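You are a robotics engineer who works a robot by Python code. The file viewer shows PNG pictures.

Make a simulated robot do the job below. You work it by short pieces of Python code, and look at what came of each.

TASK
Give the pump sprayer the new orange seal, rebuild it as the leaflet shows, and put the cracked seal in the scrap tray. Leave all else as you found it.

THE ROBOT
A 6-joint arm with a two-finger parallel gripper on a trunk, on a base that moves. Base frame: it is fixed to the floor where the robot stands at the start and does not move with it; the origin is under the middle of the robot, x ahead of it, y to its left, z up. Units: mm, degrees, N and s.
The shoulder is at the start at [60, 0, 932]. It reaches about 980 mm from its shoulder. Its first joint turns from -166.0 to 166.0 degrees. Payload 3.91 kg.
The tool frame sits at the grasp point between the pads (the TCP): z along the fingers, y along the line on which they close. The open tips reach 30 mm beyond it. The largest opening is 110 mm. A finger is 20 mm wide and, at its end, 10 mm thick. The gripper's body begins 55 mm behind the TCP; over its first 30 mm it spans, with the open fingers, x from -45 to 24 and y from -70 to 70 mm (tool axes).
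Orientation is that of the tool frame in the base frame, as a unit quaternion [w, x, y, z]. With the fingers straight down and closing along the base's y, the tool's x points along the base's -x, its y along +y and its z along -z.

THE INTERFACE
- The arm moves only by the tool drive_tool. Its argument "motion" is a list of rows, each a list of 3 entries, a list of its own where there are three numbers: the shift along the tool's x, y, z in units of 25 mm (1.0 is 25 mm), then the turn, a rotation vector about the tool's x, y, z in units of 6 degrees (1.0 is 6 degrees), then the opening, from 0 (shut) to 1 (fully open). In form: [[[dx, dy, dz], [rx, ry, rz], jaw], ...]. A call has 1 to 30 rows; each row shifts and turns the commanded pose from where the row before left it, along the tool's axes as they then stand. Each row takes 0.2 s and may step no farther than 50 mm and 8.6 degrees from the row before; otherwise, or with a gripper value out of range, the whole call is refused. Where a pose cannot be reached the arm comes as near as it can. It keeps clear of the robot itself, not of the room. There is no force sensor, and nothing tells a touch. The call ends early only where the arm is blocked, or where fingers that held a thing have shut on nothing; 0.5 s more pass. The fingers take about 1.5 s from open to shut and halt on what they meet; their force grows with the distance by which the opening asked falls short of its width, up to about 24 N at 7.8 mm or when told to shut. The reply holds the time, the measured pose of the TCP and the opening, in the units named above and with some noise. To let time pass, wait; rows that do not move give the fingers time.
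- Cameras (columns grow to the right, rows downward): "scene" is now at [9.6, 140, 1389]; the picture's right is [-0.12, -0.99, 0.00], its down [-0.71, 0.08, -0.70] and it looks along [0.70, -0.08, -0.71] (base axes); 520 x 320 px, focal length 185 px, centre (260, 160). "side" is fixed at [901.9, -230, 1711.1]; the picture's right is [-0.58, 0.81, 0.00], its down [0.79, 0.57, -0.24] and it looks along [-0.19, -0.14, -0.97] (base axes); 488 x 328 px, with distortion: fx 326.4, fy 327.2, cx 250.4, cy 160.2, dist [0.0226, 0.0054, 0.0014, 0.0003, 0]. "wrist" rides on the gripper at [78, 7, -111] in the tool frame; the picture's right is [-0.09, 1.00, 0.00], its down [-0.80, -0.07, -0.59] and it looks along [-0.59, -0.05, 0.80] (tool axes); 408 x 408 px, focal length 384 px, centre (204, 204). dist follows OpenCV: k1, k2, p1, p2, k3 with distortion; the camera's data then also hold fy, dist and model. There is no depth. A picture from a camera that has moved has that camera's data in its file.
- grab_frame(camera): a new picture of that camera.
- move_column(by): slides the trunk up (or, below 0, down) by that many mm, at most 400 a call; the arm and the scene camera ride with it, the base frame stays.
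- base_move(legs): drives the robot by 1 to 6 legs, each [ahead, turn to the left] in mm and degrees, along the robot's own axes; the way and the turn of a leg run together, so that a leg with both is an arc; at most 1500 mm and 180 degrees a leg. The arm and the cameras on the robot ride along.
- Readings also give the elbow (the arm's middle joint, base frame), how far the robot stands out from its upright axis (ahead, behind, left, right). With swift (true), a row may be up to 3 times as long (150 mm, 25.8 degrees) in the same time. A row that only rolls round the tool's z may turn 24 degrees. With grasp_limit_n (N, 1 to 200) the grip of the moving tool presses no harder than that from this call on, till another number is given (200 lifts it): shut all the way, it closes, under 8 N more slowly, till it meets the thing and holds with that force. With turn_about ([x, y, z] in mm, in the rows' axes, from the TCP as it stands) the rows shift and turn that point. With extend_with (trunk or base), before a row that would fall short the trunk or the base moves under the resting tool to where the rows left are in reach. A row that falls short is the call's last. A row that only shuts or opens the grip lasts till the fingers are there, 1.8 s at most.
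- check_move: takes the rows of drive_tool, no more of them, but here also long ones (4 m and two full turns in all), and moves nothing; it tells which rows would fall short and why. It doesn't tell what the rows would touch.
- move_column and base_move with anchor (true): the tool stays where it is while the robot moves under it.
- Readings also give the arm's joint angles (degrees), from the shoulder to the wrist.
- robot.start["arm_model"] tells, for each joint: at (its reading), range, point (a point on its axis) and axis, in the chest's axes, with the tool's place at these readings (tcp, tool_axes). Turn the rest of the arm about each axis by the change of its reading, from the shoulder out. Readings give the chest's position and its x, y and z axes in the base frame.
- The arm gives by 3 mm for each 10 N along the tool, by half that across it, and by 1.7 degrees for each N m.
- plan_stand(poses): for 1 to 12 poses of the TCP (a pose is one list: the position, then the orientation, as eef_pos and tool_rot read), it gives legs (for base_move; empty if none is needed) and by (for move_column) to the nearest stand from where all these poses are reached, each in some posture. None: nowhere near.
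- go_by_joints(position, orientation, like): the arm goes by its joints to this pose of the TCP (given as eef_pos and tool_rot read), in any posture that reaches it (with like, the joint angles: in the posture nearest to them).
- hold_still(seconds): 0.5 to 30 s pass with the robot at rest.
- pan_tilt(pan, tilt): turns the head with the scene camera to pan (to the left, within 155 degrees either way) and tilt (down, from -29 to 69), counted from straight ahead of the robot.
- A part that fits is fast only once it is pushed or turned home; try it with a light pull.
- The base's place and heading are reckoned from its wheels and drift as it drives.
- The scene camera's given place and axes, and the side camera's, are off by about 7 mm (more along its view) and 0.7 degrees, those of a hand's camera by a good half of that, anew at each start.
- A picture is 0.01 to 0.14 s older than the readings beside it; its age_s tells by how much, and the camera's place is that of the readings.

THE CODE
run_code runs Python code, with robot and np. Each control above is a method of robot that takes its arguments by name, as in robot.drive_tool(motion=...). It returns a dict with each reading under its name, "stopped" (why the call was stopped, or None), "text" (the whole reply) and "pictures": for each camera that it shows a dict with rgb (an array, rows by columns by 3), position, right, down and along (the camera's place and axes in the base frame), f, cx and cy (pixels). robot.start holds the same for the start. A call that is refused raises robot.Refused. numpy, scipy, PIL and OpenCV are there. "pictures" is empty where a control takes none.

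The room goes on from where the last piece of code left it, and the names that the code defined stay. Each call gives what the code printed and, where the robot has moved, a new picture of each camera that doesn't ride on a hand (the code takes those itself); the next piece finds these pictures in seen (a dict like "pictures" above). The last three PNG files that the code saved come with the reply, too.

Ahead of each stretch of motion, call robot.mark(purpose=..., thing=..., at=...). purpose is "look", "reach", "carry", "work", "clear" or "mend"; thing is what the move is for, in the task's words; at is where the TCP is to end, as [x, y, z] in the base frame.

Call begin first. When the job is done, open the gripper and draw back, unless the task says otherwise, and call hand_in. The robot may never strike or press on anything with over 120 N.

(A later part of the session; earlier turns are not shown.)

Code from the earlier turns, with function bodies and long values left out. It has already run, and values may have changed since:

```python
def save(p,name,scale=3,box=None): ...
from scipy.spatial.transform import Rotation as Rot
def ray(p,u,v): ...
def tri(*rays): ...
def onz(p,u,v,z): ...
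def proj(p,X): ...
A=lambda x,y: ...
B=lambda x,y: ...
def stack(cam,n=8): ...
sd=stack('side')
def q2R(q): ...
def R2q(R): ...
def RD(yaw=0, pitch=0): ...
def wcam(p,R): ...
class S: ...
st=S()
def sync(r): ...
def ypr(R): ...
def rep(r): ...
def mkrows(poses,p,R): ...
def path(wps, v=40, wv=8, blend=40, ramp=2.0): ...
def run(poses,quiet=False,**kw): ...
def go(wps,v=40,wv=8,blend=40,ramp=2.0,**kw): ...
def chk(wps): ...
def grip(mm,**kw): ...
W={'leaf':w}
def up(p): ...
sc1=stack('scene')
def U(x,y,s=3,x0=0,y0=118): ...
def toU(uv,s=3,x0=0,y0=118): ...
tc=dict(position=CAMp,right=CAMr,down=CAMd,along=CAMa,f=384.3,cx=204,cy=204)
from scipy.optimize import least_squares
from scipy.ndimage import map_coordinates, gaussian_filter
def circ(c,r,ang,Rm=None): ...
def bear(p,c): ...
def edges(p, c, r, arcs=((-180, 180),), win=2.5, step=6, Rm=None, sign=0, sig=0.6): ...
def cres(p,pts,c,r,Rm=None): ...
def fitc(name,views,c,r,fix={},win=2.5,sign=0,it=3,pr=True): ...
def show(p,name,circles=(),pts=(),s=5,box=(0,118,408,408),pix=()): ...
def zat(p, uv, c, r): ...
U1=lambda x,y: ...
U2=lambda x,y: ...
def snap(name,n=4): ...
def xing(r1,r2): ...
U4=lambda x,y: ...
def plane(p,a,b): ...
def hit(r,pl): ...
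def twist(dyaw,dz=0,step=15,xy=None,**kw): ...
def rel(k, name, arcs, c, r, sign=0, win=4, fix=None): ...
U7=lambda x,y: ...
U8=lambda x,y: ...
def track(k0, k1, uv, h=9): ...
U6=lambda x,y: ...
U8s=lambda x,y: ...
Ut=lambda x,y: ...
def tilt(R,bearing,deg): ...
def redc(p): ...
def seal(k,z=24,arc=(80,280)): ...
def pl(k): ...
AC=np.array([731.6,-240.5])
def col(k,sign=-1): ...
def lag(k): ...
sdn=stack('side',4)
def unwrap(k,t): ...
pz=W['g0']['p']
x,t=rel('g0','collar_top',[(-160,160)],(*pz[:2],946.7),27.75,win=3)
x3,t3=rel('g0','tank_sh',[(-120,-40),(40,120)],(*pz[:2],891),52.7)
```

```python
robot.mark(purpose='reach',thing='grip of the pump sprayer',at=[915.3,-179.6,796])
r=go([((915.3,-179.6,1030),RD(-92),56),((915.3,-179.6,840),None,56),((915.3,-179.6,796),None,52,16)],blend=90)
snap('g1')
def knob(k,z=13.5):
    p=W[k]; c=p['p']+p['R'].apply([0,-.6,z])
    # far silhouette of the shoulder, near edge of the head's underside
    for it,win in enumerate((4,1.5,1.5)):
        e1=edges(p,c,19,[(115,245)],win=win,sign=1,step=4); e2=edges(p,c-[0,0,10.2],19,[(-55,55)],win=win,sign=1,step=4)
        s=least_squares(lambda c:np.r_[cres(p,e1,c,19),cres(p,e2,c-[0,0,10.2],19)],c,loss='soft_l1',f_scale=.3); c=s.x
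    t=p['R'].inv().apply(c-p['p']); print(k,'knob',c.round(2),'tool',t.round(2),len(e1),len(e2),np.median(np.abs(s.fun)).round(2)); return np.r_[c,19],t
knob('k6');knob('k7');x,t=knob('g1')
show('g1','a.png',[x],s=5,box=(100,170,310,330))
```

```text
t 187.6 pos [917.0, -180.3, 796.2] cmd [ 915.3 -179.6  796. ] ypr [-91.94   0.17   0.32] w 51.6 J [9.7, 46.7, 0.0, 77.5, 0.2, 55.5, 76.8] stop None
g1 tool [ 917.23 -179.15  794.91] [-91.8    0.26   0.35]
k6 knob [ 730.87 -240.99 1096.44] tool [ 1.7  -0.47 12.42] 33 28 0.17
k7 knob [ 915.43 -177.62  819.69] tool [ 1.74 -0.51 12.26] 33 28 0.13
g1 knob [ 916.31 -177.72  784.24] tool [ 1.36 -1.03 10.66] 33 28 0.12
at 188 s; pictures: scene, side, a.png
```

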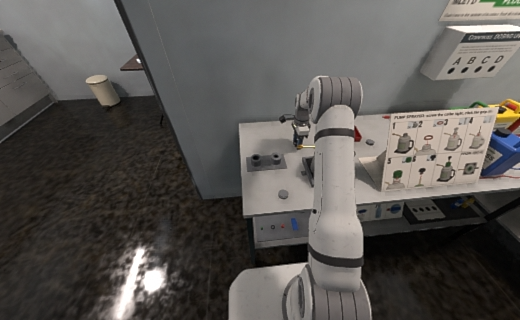

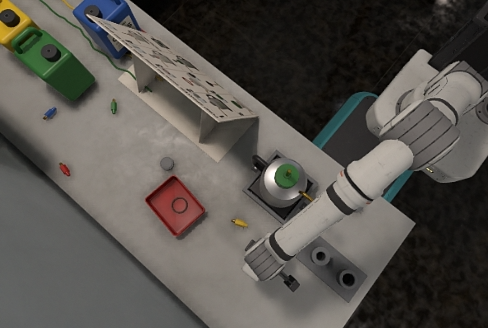

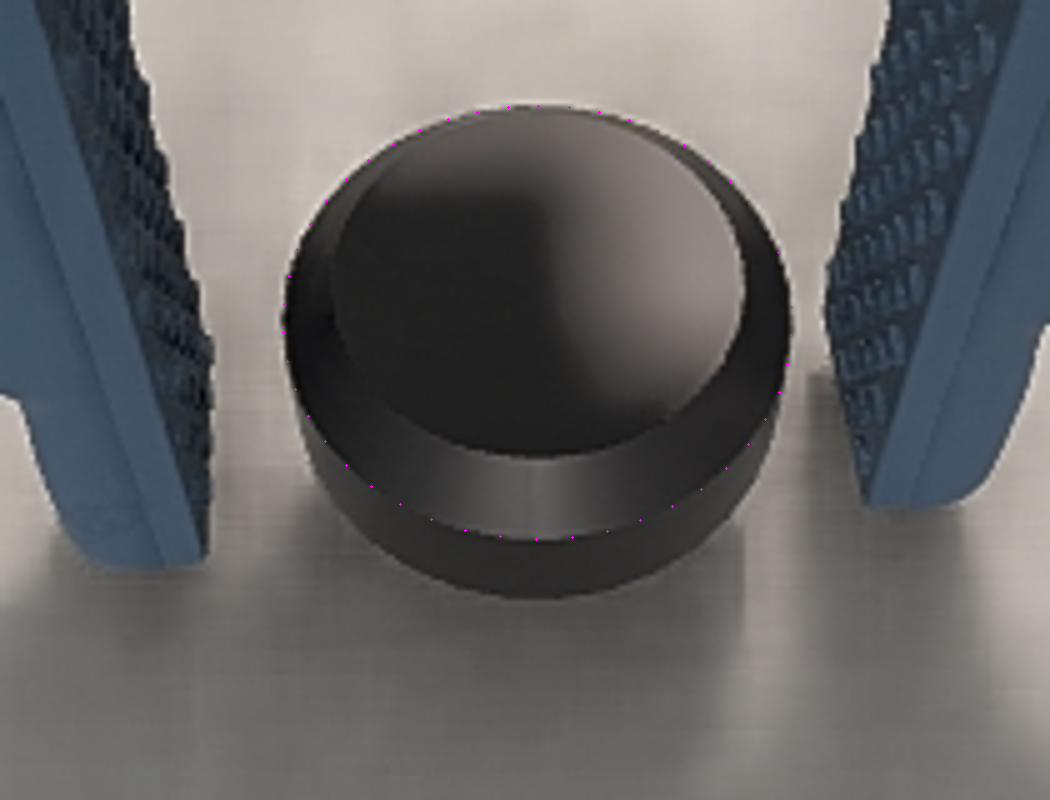

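```python
for k in ('k3','k4'):
    rel(k,'collar_top',[(-115,115)],(*W[k]['p'][:2]+[-.7,1.2],946.7),27.75,win=3)
knob('k3')
r=grip(0); assert 34<r['width']<39
AG=np.array([731.1,-241.4])
robot.mark(purpose='carry',thing='grip of the pump sprayer',at=[*AG,1021])
r=go([((915.3,-179.6,1060),),((*AG,1072),),((*AG,1041),None,None,14)],blend=70)
snap('g2'); pz=W['g2']['p']
xk,tk_=knob('g2',11)
x,t=rel('g2','collar_top',[(-115,115)],(*pz[:2],946.7),27.75,win=3)
x,t=rel('g2','collar_top',[(-115,115)],x[:3],27.75,win=2,fix={'z':946.7})
show('g2','a.png',[x,xk],s=5,box=(100,170,310,400))
```

```text
k3 collar_top world [ 731.74 -242.03  947.37   27.75] tool [ 1.33  0.86 77.  ] n 31
k4 collar_top world [ 731.58 -242.    947.84   27.75] tool [ 1.66  0.56 76.25] n 31
k3 knob [ 731.61 -241.85 1011.75] tool [ 1.52  1.05 12.62] 33 21 0.14
t 188.4 pos [916.2, -180.1, 796.9] cmd [ 915.3 -179.6  796. ] ypr [-91.94   0.17   0.32] w 36.4 J [9.7, 46.7, 0.0, 77.6, 0.2, 55.5, 76.8] stop None
t 191.9 pos [730.9, -241.6, 1040.7] cmd [ 731.1 -241.4 1041. ] ypr [-91.78   0.32  -0.17] w 36.3 J [22.4, 13.2, 0.0, 92.9, 0.1, 74.0, 64.2] stop None
g2 tool [ 730.7  -241.95 1041.36] [-91.83   0.25  -0.  ]
g2 knob [ 730.21 -240.63 1030.  ] tool [ 1.26 -0.53 11.37] 33 27 0.2
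g2 collar_top world [ 731.27 -240.38  947.12   27.75] tool [ 1.18  0.52 94.25] n 27
g2 collar_top world [ 731.24 -240.07  946.7    27.83] tool [ 1.48  0.49 94.67] n 37
at 192 s; pictures: scene, side, a.png
```

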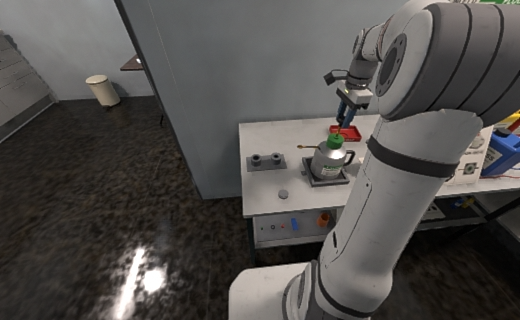

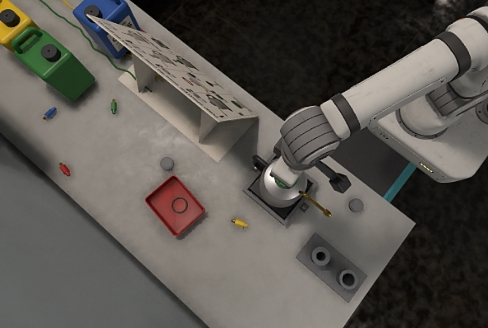

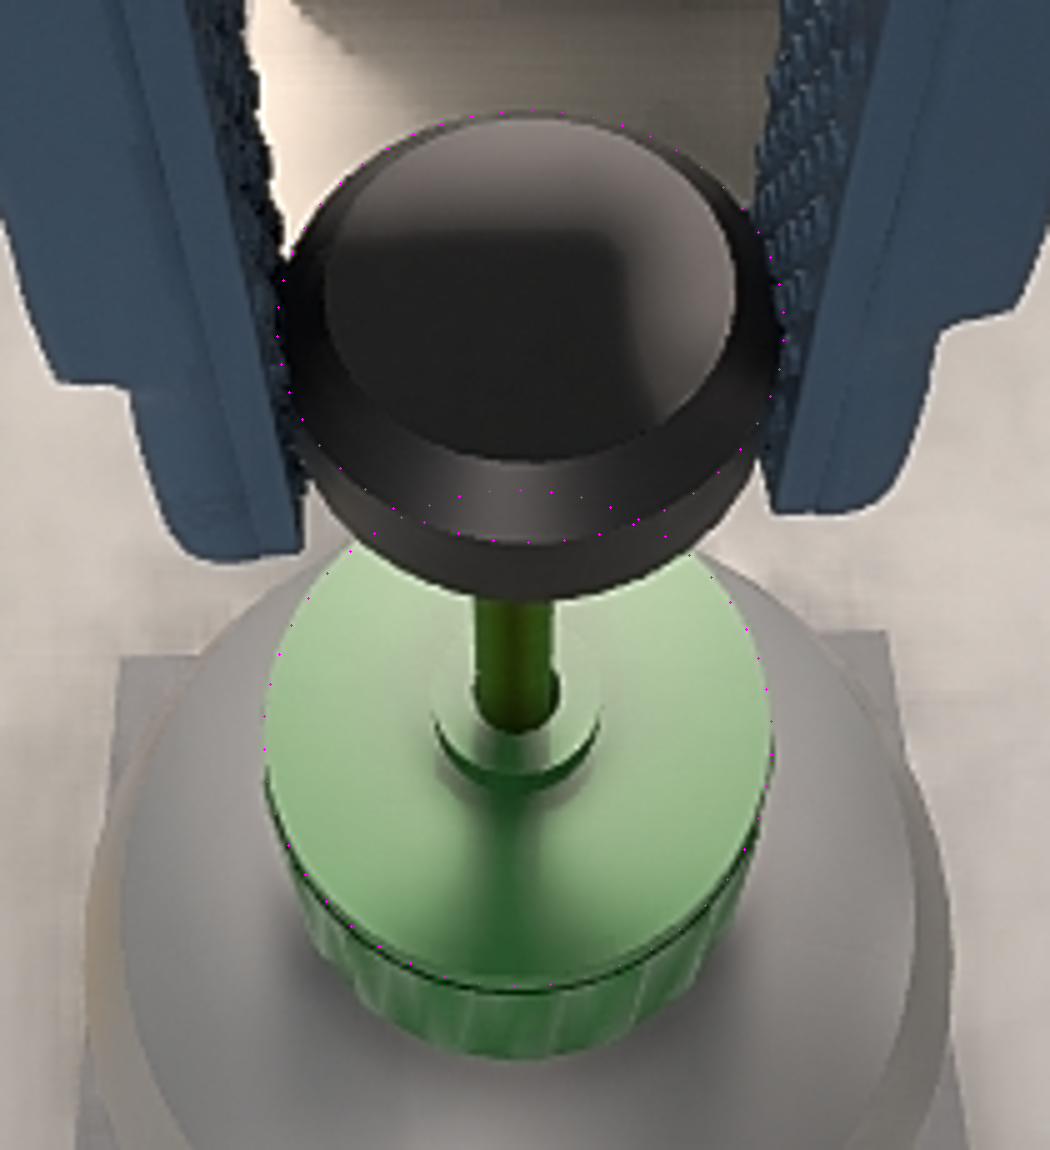

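```python
def kc(k):
    pz=W[k]['p']; xk,tk_=knob(k,11.3)
    x,t=rel(k,'collar_top',[(-122,-62),(62,122)],(731.3,-240.8,946.7),27.75,win=3,sign=0)
    print('  knob over collar',round(t[2]-tk_[2],2),'offset',(x[:2]-xk[:2]).round(2)); return x,xk
kc('g2')
AG=np.array([732.4,-241.5])
r=go([((*AG,1038),None,None,2.5),((*AG,1021),None,None,3.5)],blend=0,ramp=1)
snap('g3'); x,xk=kc('g3')
show('g3','a.png',[x,xk],s=5,box=(100,170,310,400))
s=stack('scene',4); save(s,'b.png',10,(300,80,380,165))
```

```text
g2 knob [ 730.21 -240.63 1029.99] tool [ 1.25 -0.53 11.38] 33 27 0.2
g2 collar_top world [ 731.26 -240.28  947.75   27.75] tool [ 1.28  0.51 93.62] n 20
  knob over collar 82.24 offset [1.04 0.36]
t 193.8 pos [731.6, -243.2, 1022.4] cmd [ 732.4 -241.5 1021. ] ypr [-91.94   0.16   0.16] w 36.3 J [22.4, 13.9, 0.0, 94.9, 0.2, 71.2, 64.2] stop None
g3 tool [ 732.27 -242.98 1021.83] [-91.85   0.18   0.15]
g3 knob [ 731.86 -241.64 1010.54] tool [ 1.29 -0.48 11.29] 31 25 0.19
g3 collar_top world [ 731.29 -241.13  946.51   27.75] tool [ 1.57 -1.24 75.32] n 15
  knob over collar 64.03 offset [-0.57  0.51]
at 194 s; pictures: scene, side, a.png, b.png
```

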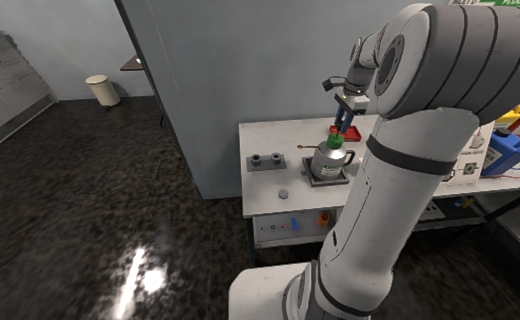

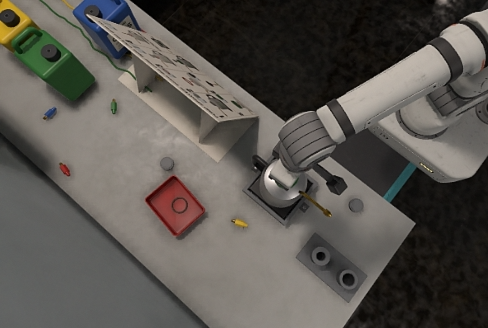

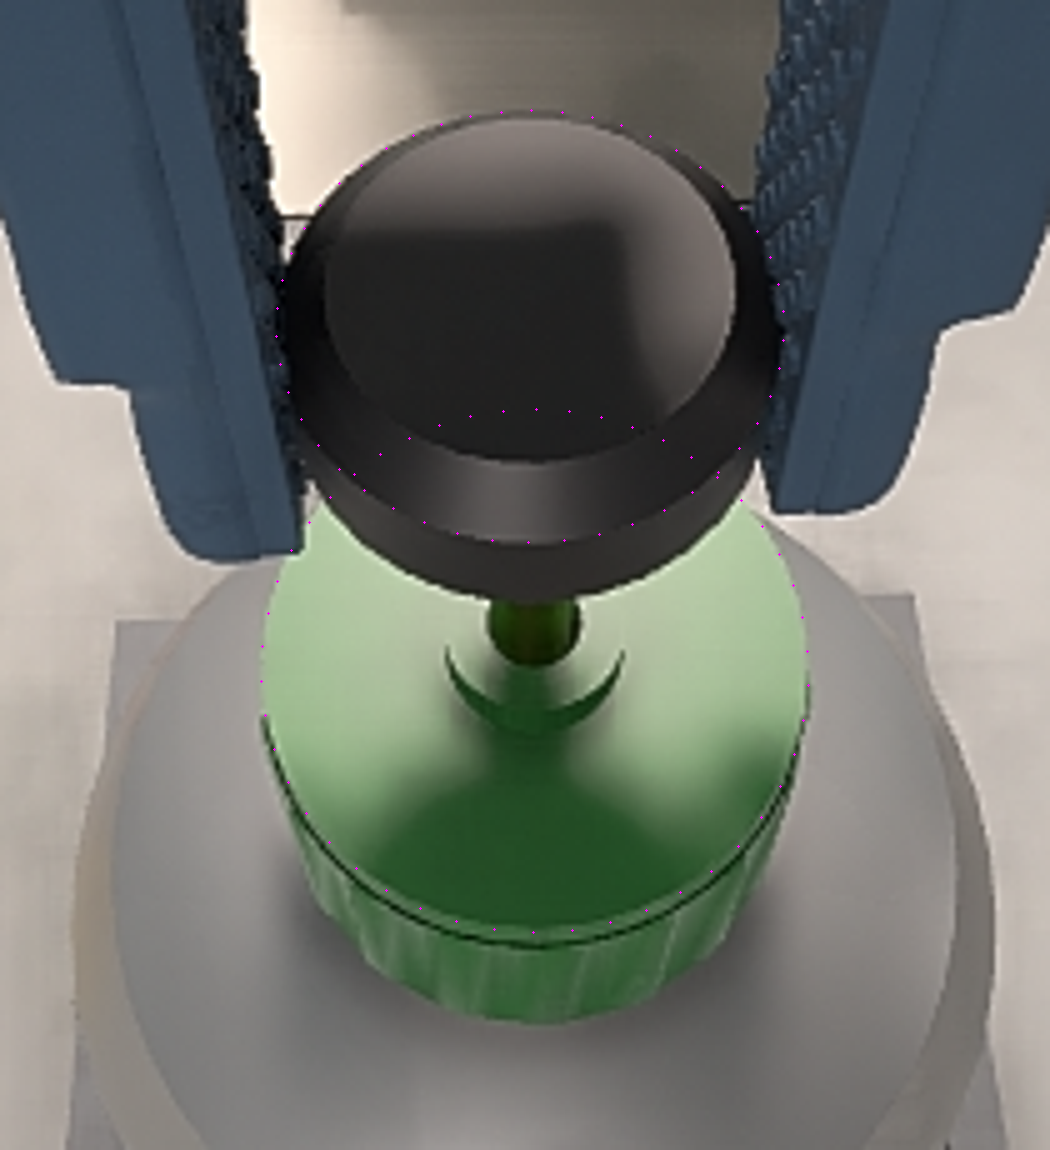

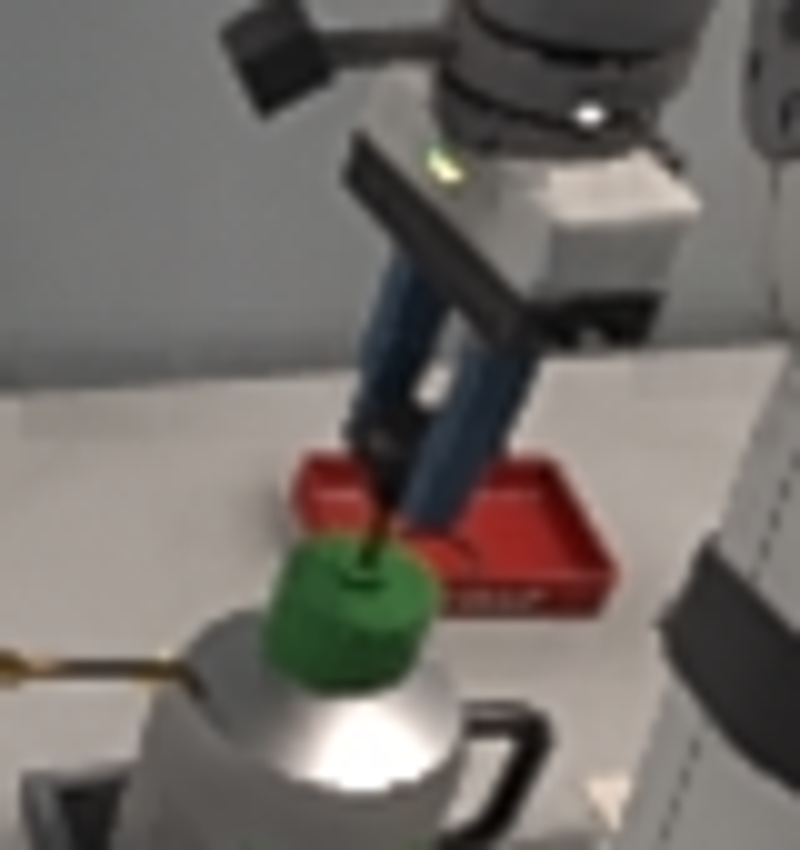

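```python
AG=np.array([732.1,-241.2])
robot.mark(purpose='work',thing='grip of the pump sprayer',at=[*AG,1021])
r=go([((*AG,1014.5),)],v=2,ramp=1)
snap('g4'); kc('g4')
r=go([((*AG,1051),)],v=7,ramp=1.5)
snap('g5'); x,xk=kc('g5')
s5=stack('scene',8); save(np.hstack([p['rgb'][85:160,305:365] for p in (s,s5)]),'b.png',13)
save(np.hstack([up(W[k])[170:400,120:290] for k in ('g4','g5')]),'a.png',4)
```

```text
t 195.0 pos [731.2, -242.9, 1022.2] cmd [ 732.1 -241.2 1014.5] ypr [-9.194e+01  9.000e-02  2.400e-01] w 36.3 J [22.4, 13.9, 0.0, 95.1, 0.2, 70.9, 64.2] stop None
g4 tool [ 732.87 -242.   1022.12] [-9.189e+01  2.000e-02  3.900e-01]
g4 knob [ 732.57 -240.71 1010.88] tool [ 1.28 -0.42 11.24] 30 25 0.17
g4 collar_top world [ 732.32 -240.35  947.21   27.75] tool [ 1.61 -1.12 74.91] n 16
  knob over collar 63.67 offset [-0.25  0.36]
t 196.7 pos [732.0, -242.4, 1051.1] cmd [ 732.1 -241.2 1051. ] ypr [-91.94   0.16  -0.  ] w 36.3 J [22.3, 13.2, 0.0, 91.2, 0.1, 75.6, 64.3] stop None
g5 tool [ 733.3  -241.18 1051.95] [-9.187e+01  1.800e-01  2.000e-02]
g5 knob [ 732.83 -239.84 1040.62] tool [ 1.29 -0.51 11.33] 29 28 0.2
g5 collar_top world [ 731.39 -239.47  947.94   27.75] tool [  1.32  -2.   104.02] n 19
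  knob over collar 92.69 offset [-1.44  0.37]
at 197 s; pictures: scene, side, b.png, a.png
```

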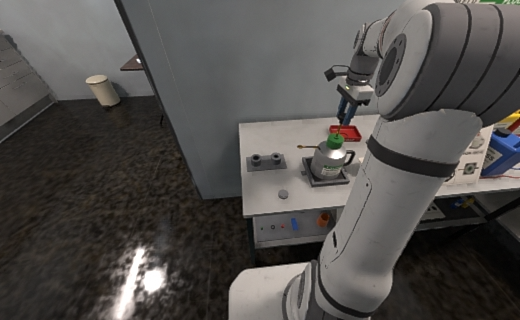

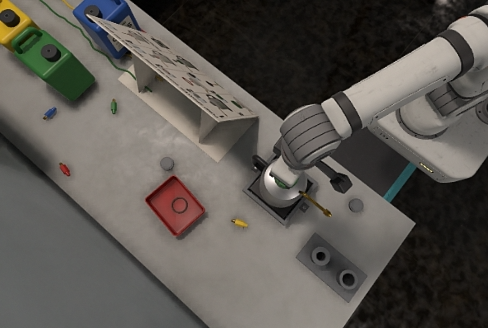

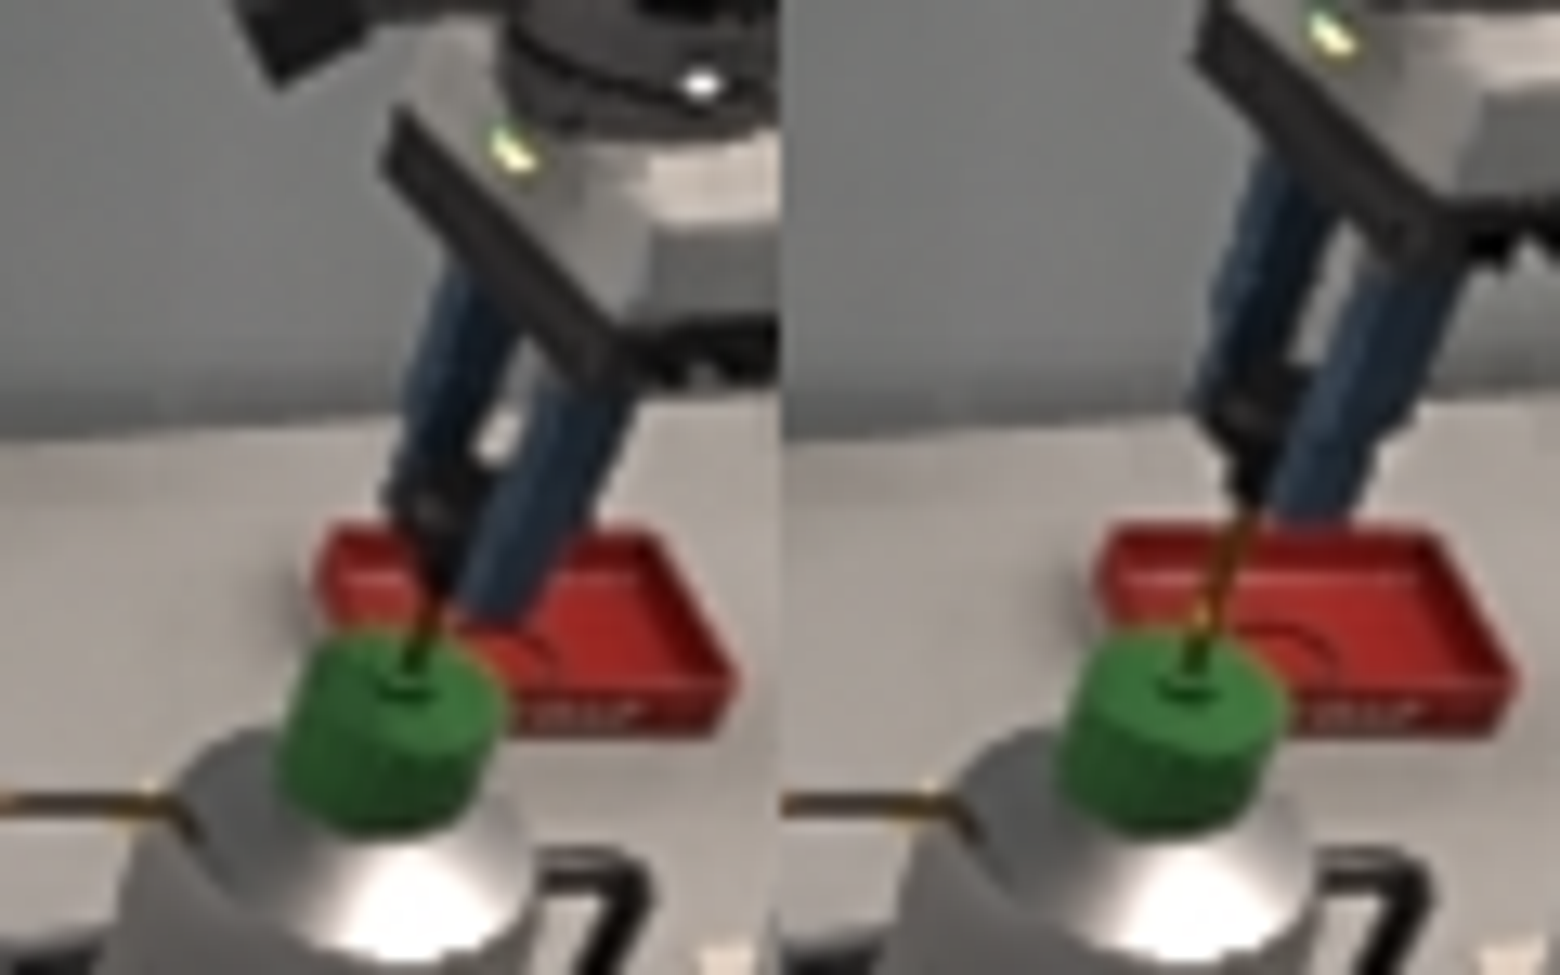

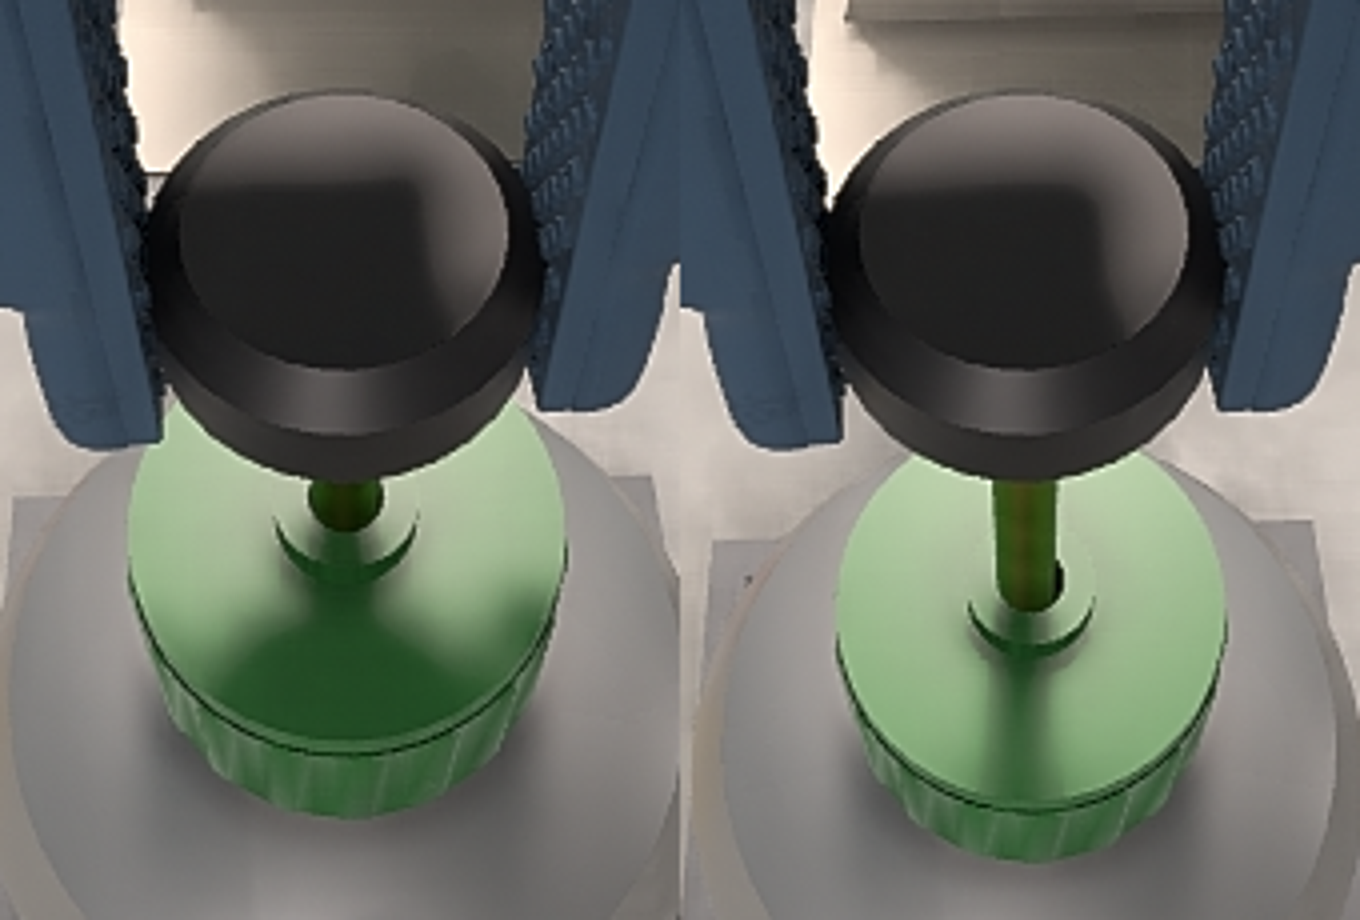

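```python
AG=np.array([731.7,-241.0])
r=go([((*AG,1018.5),)],v=7)
snap('g6'); kc('g6')
robot.mark(purpose='clear',thing='pump sprayer',at=[640,-215,1130])
p0=np.array([*AG,1020.5])
r=run([(p0,st.R,0.0),(p0,st.R,60/110)])
snap('g7'); kc('g7')
r=go([((*AG,1100),None,90,28),((610,-215,1135),None,110)],blend=36)
sF=stack('scene',6); dF=stack('side',6)
save(np.hstack([p['rgb'][105:210,240:390] for p in (sc1,sF)]),'a.png',5)
save(np.vstack([p['rgb'][:,:430] for p in (sd,dF)]),'b.png',2.2)
```

```text
t 198.3 pos [731.9, -241.7, 1021.6] cmd [ 731.7 -241.  1018.5] ypr [-9.194e+01  9.000e-02  2.400e-01] w 36.3 J [22.3, 13.8, 0.0, 95.1, 0.2, 71.0, 64.3] stop None
g6 tool [ 731.85 -242.06 1022.46] [-91.76   0.15   0.29]
g6 knob [ 731.49 -240.71 1011.21] tool [ 1.31 -0.47 11.25] 31 25 0.19
g6 collar_top world [ 731.29 -241.35  947.06   27.75] tool [ 0.49 -0.97 75.4 ] n 15
  knob over collar 64.15 offset [-0.2  -0.64]
t 199.2 pos [731.7, -241.5, 1021.5] cmd [ 731.7 -241.  1020.5] ypr [-9.194e+01  8.000e-02  8.000e-02] w 59.8 J [22.3, 13.9, 0.0, 95.1, 0.2, 71.0, 64.3] stop None
g7 tool [ 733.41 -241.83 1020.46] [-91.84   0.16   0.21]
g7 knob [ 732.3  -240.6  1010.77] tool [ 1.17 -1.18  9.68] 26 25 0.17
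g7 collar_top world [ 732.39 -241.12  946.04   27.75] tool [ 0.48 -1.32 74.41] n 20
  knob over collar 64.73 offset [ 0.08 -0.52]
t 201.3 pos [609.9, -216.6, 1133.1] cmd [ 610. -215. 1135.] ypr [-9.194e+01  8.000e-02 -8.000e-02] w 108.0 J [27.4, -4.7, 0.0, 99.7, 0.1, 85.1, 59.3] stop None
at 201 s; pictures: scene, side, a.png, b.png
```

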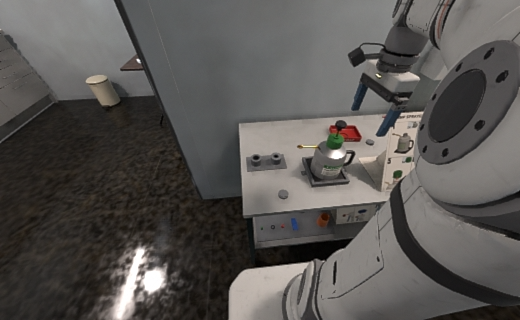

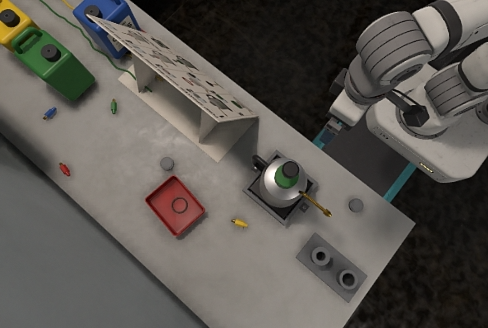

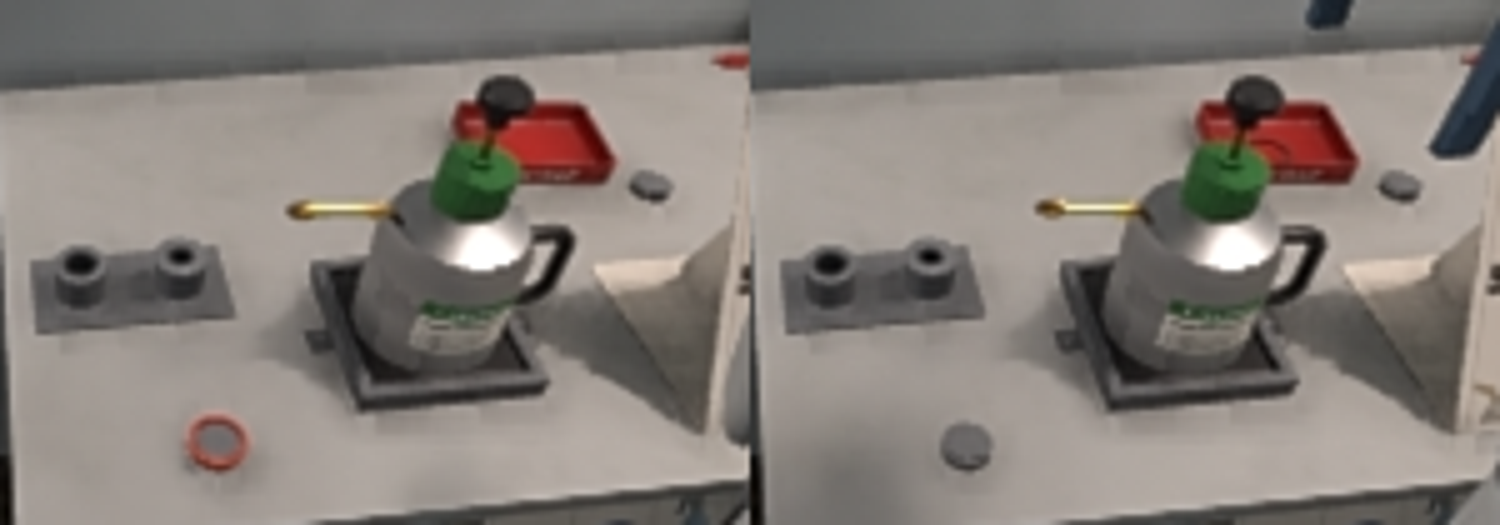

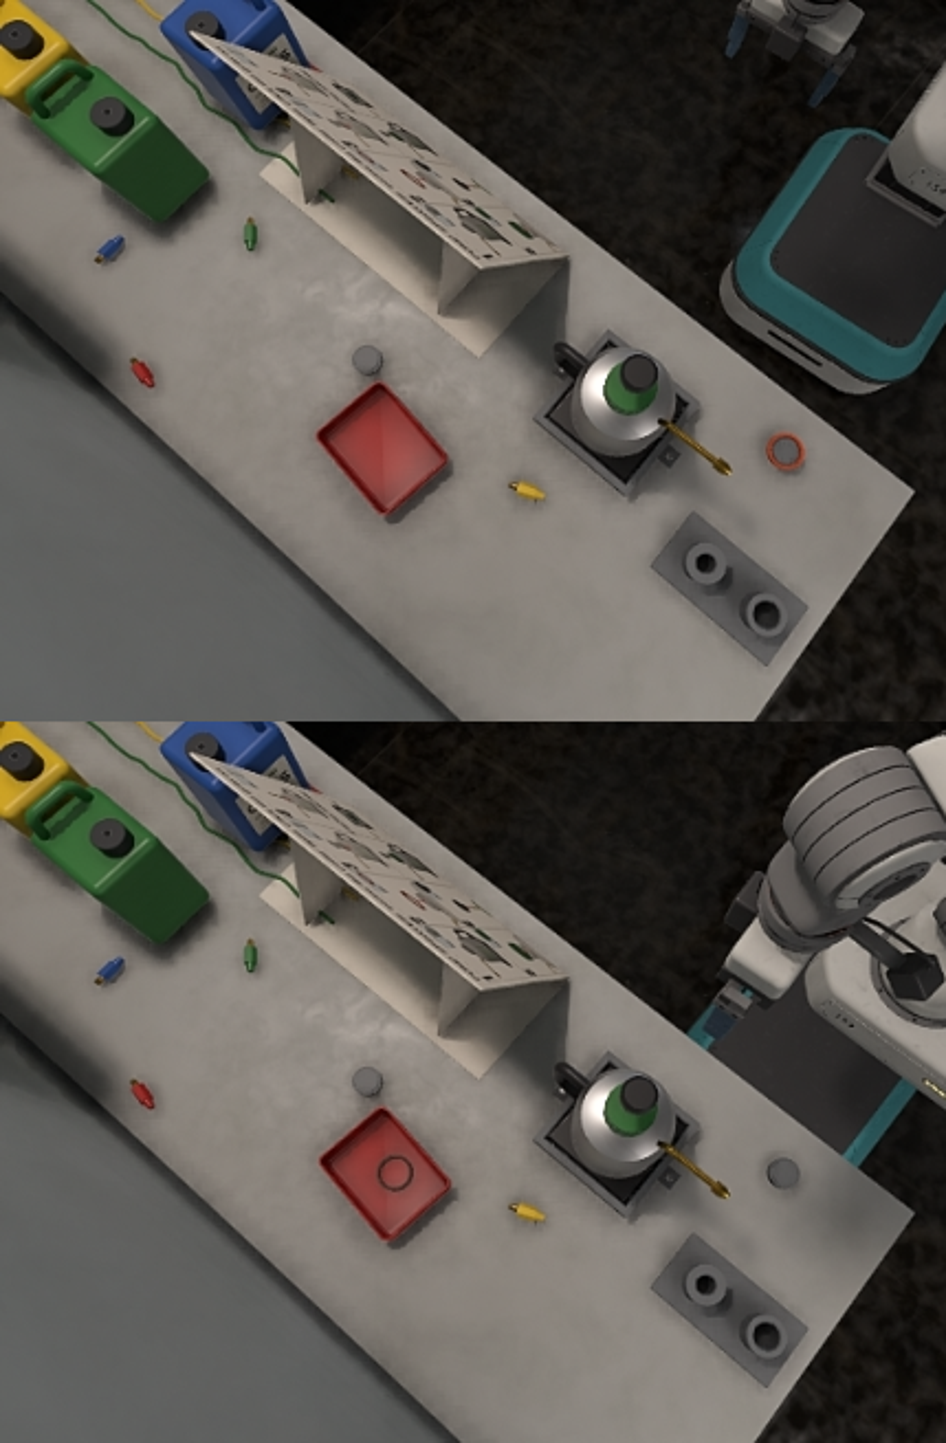

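Request:
hand_in()

```text
Handed in.
```

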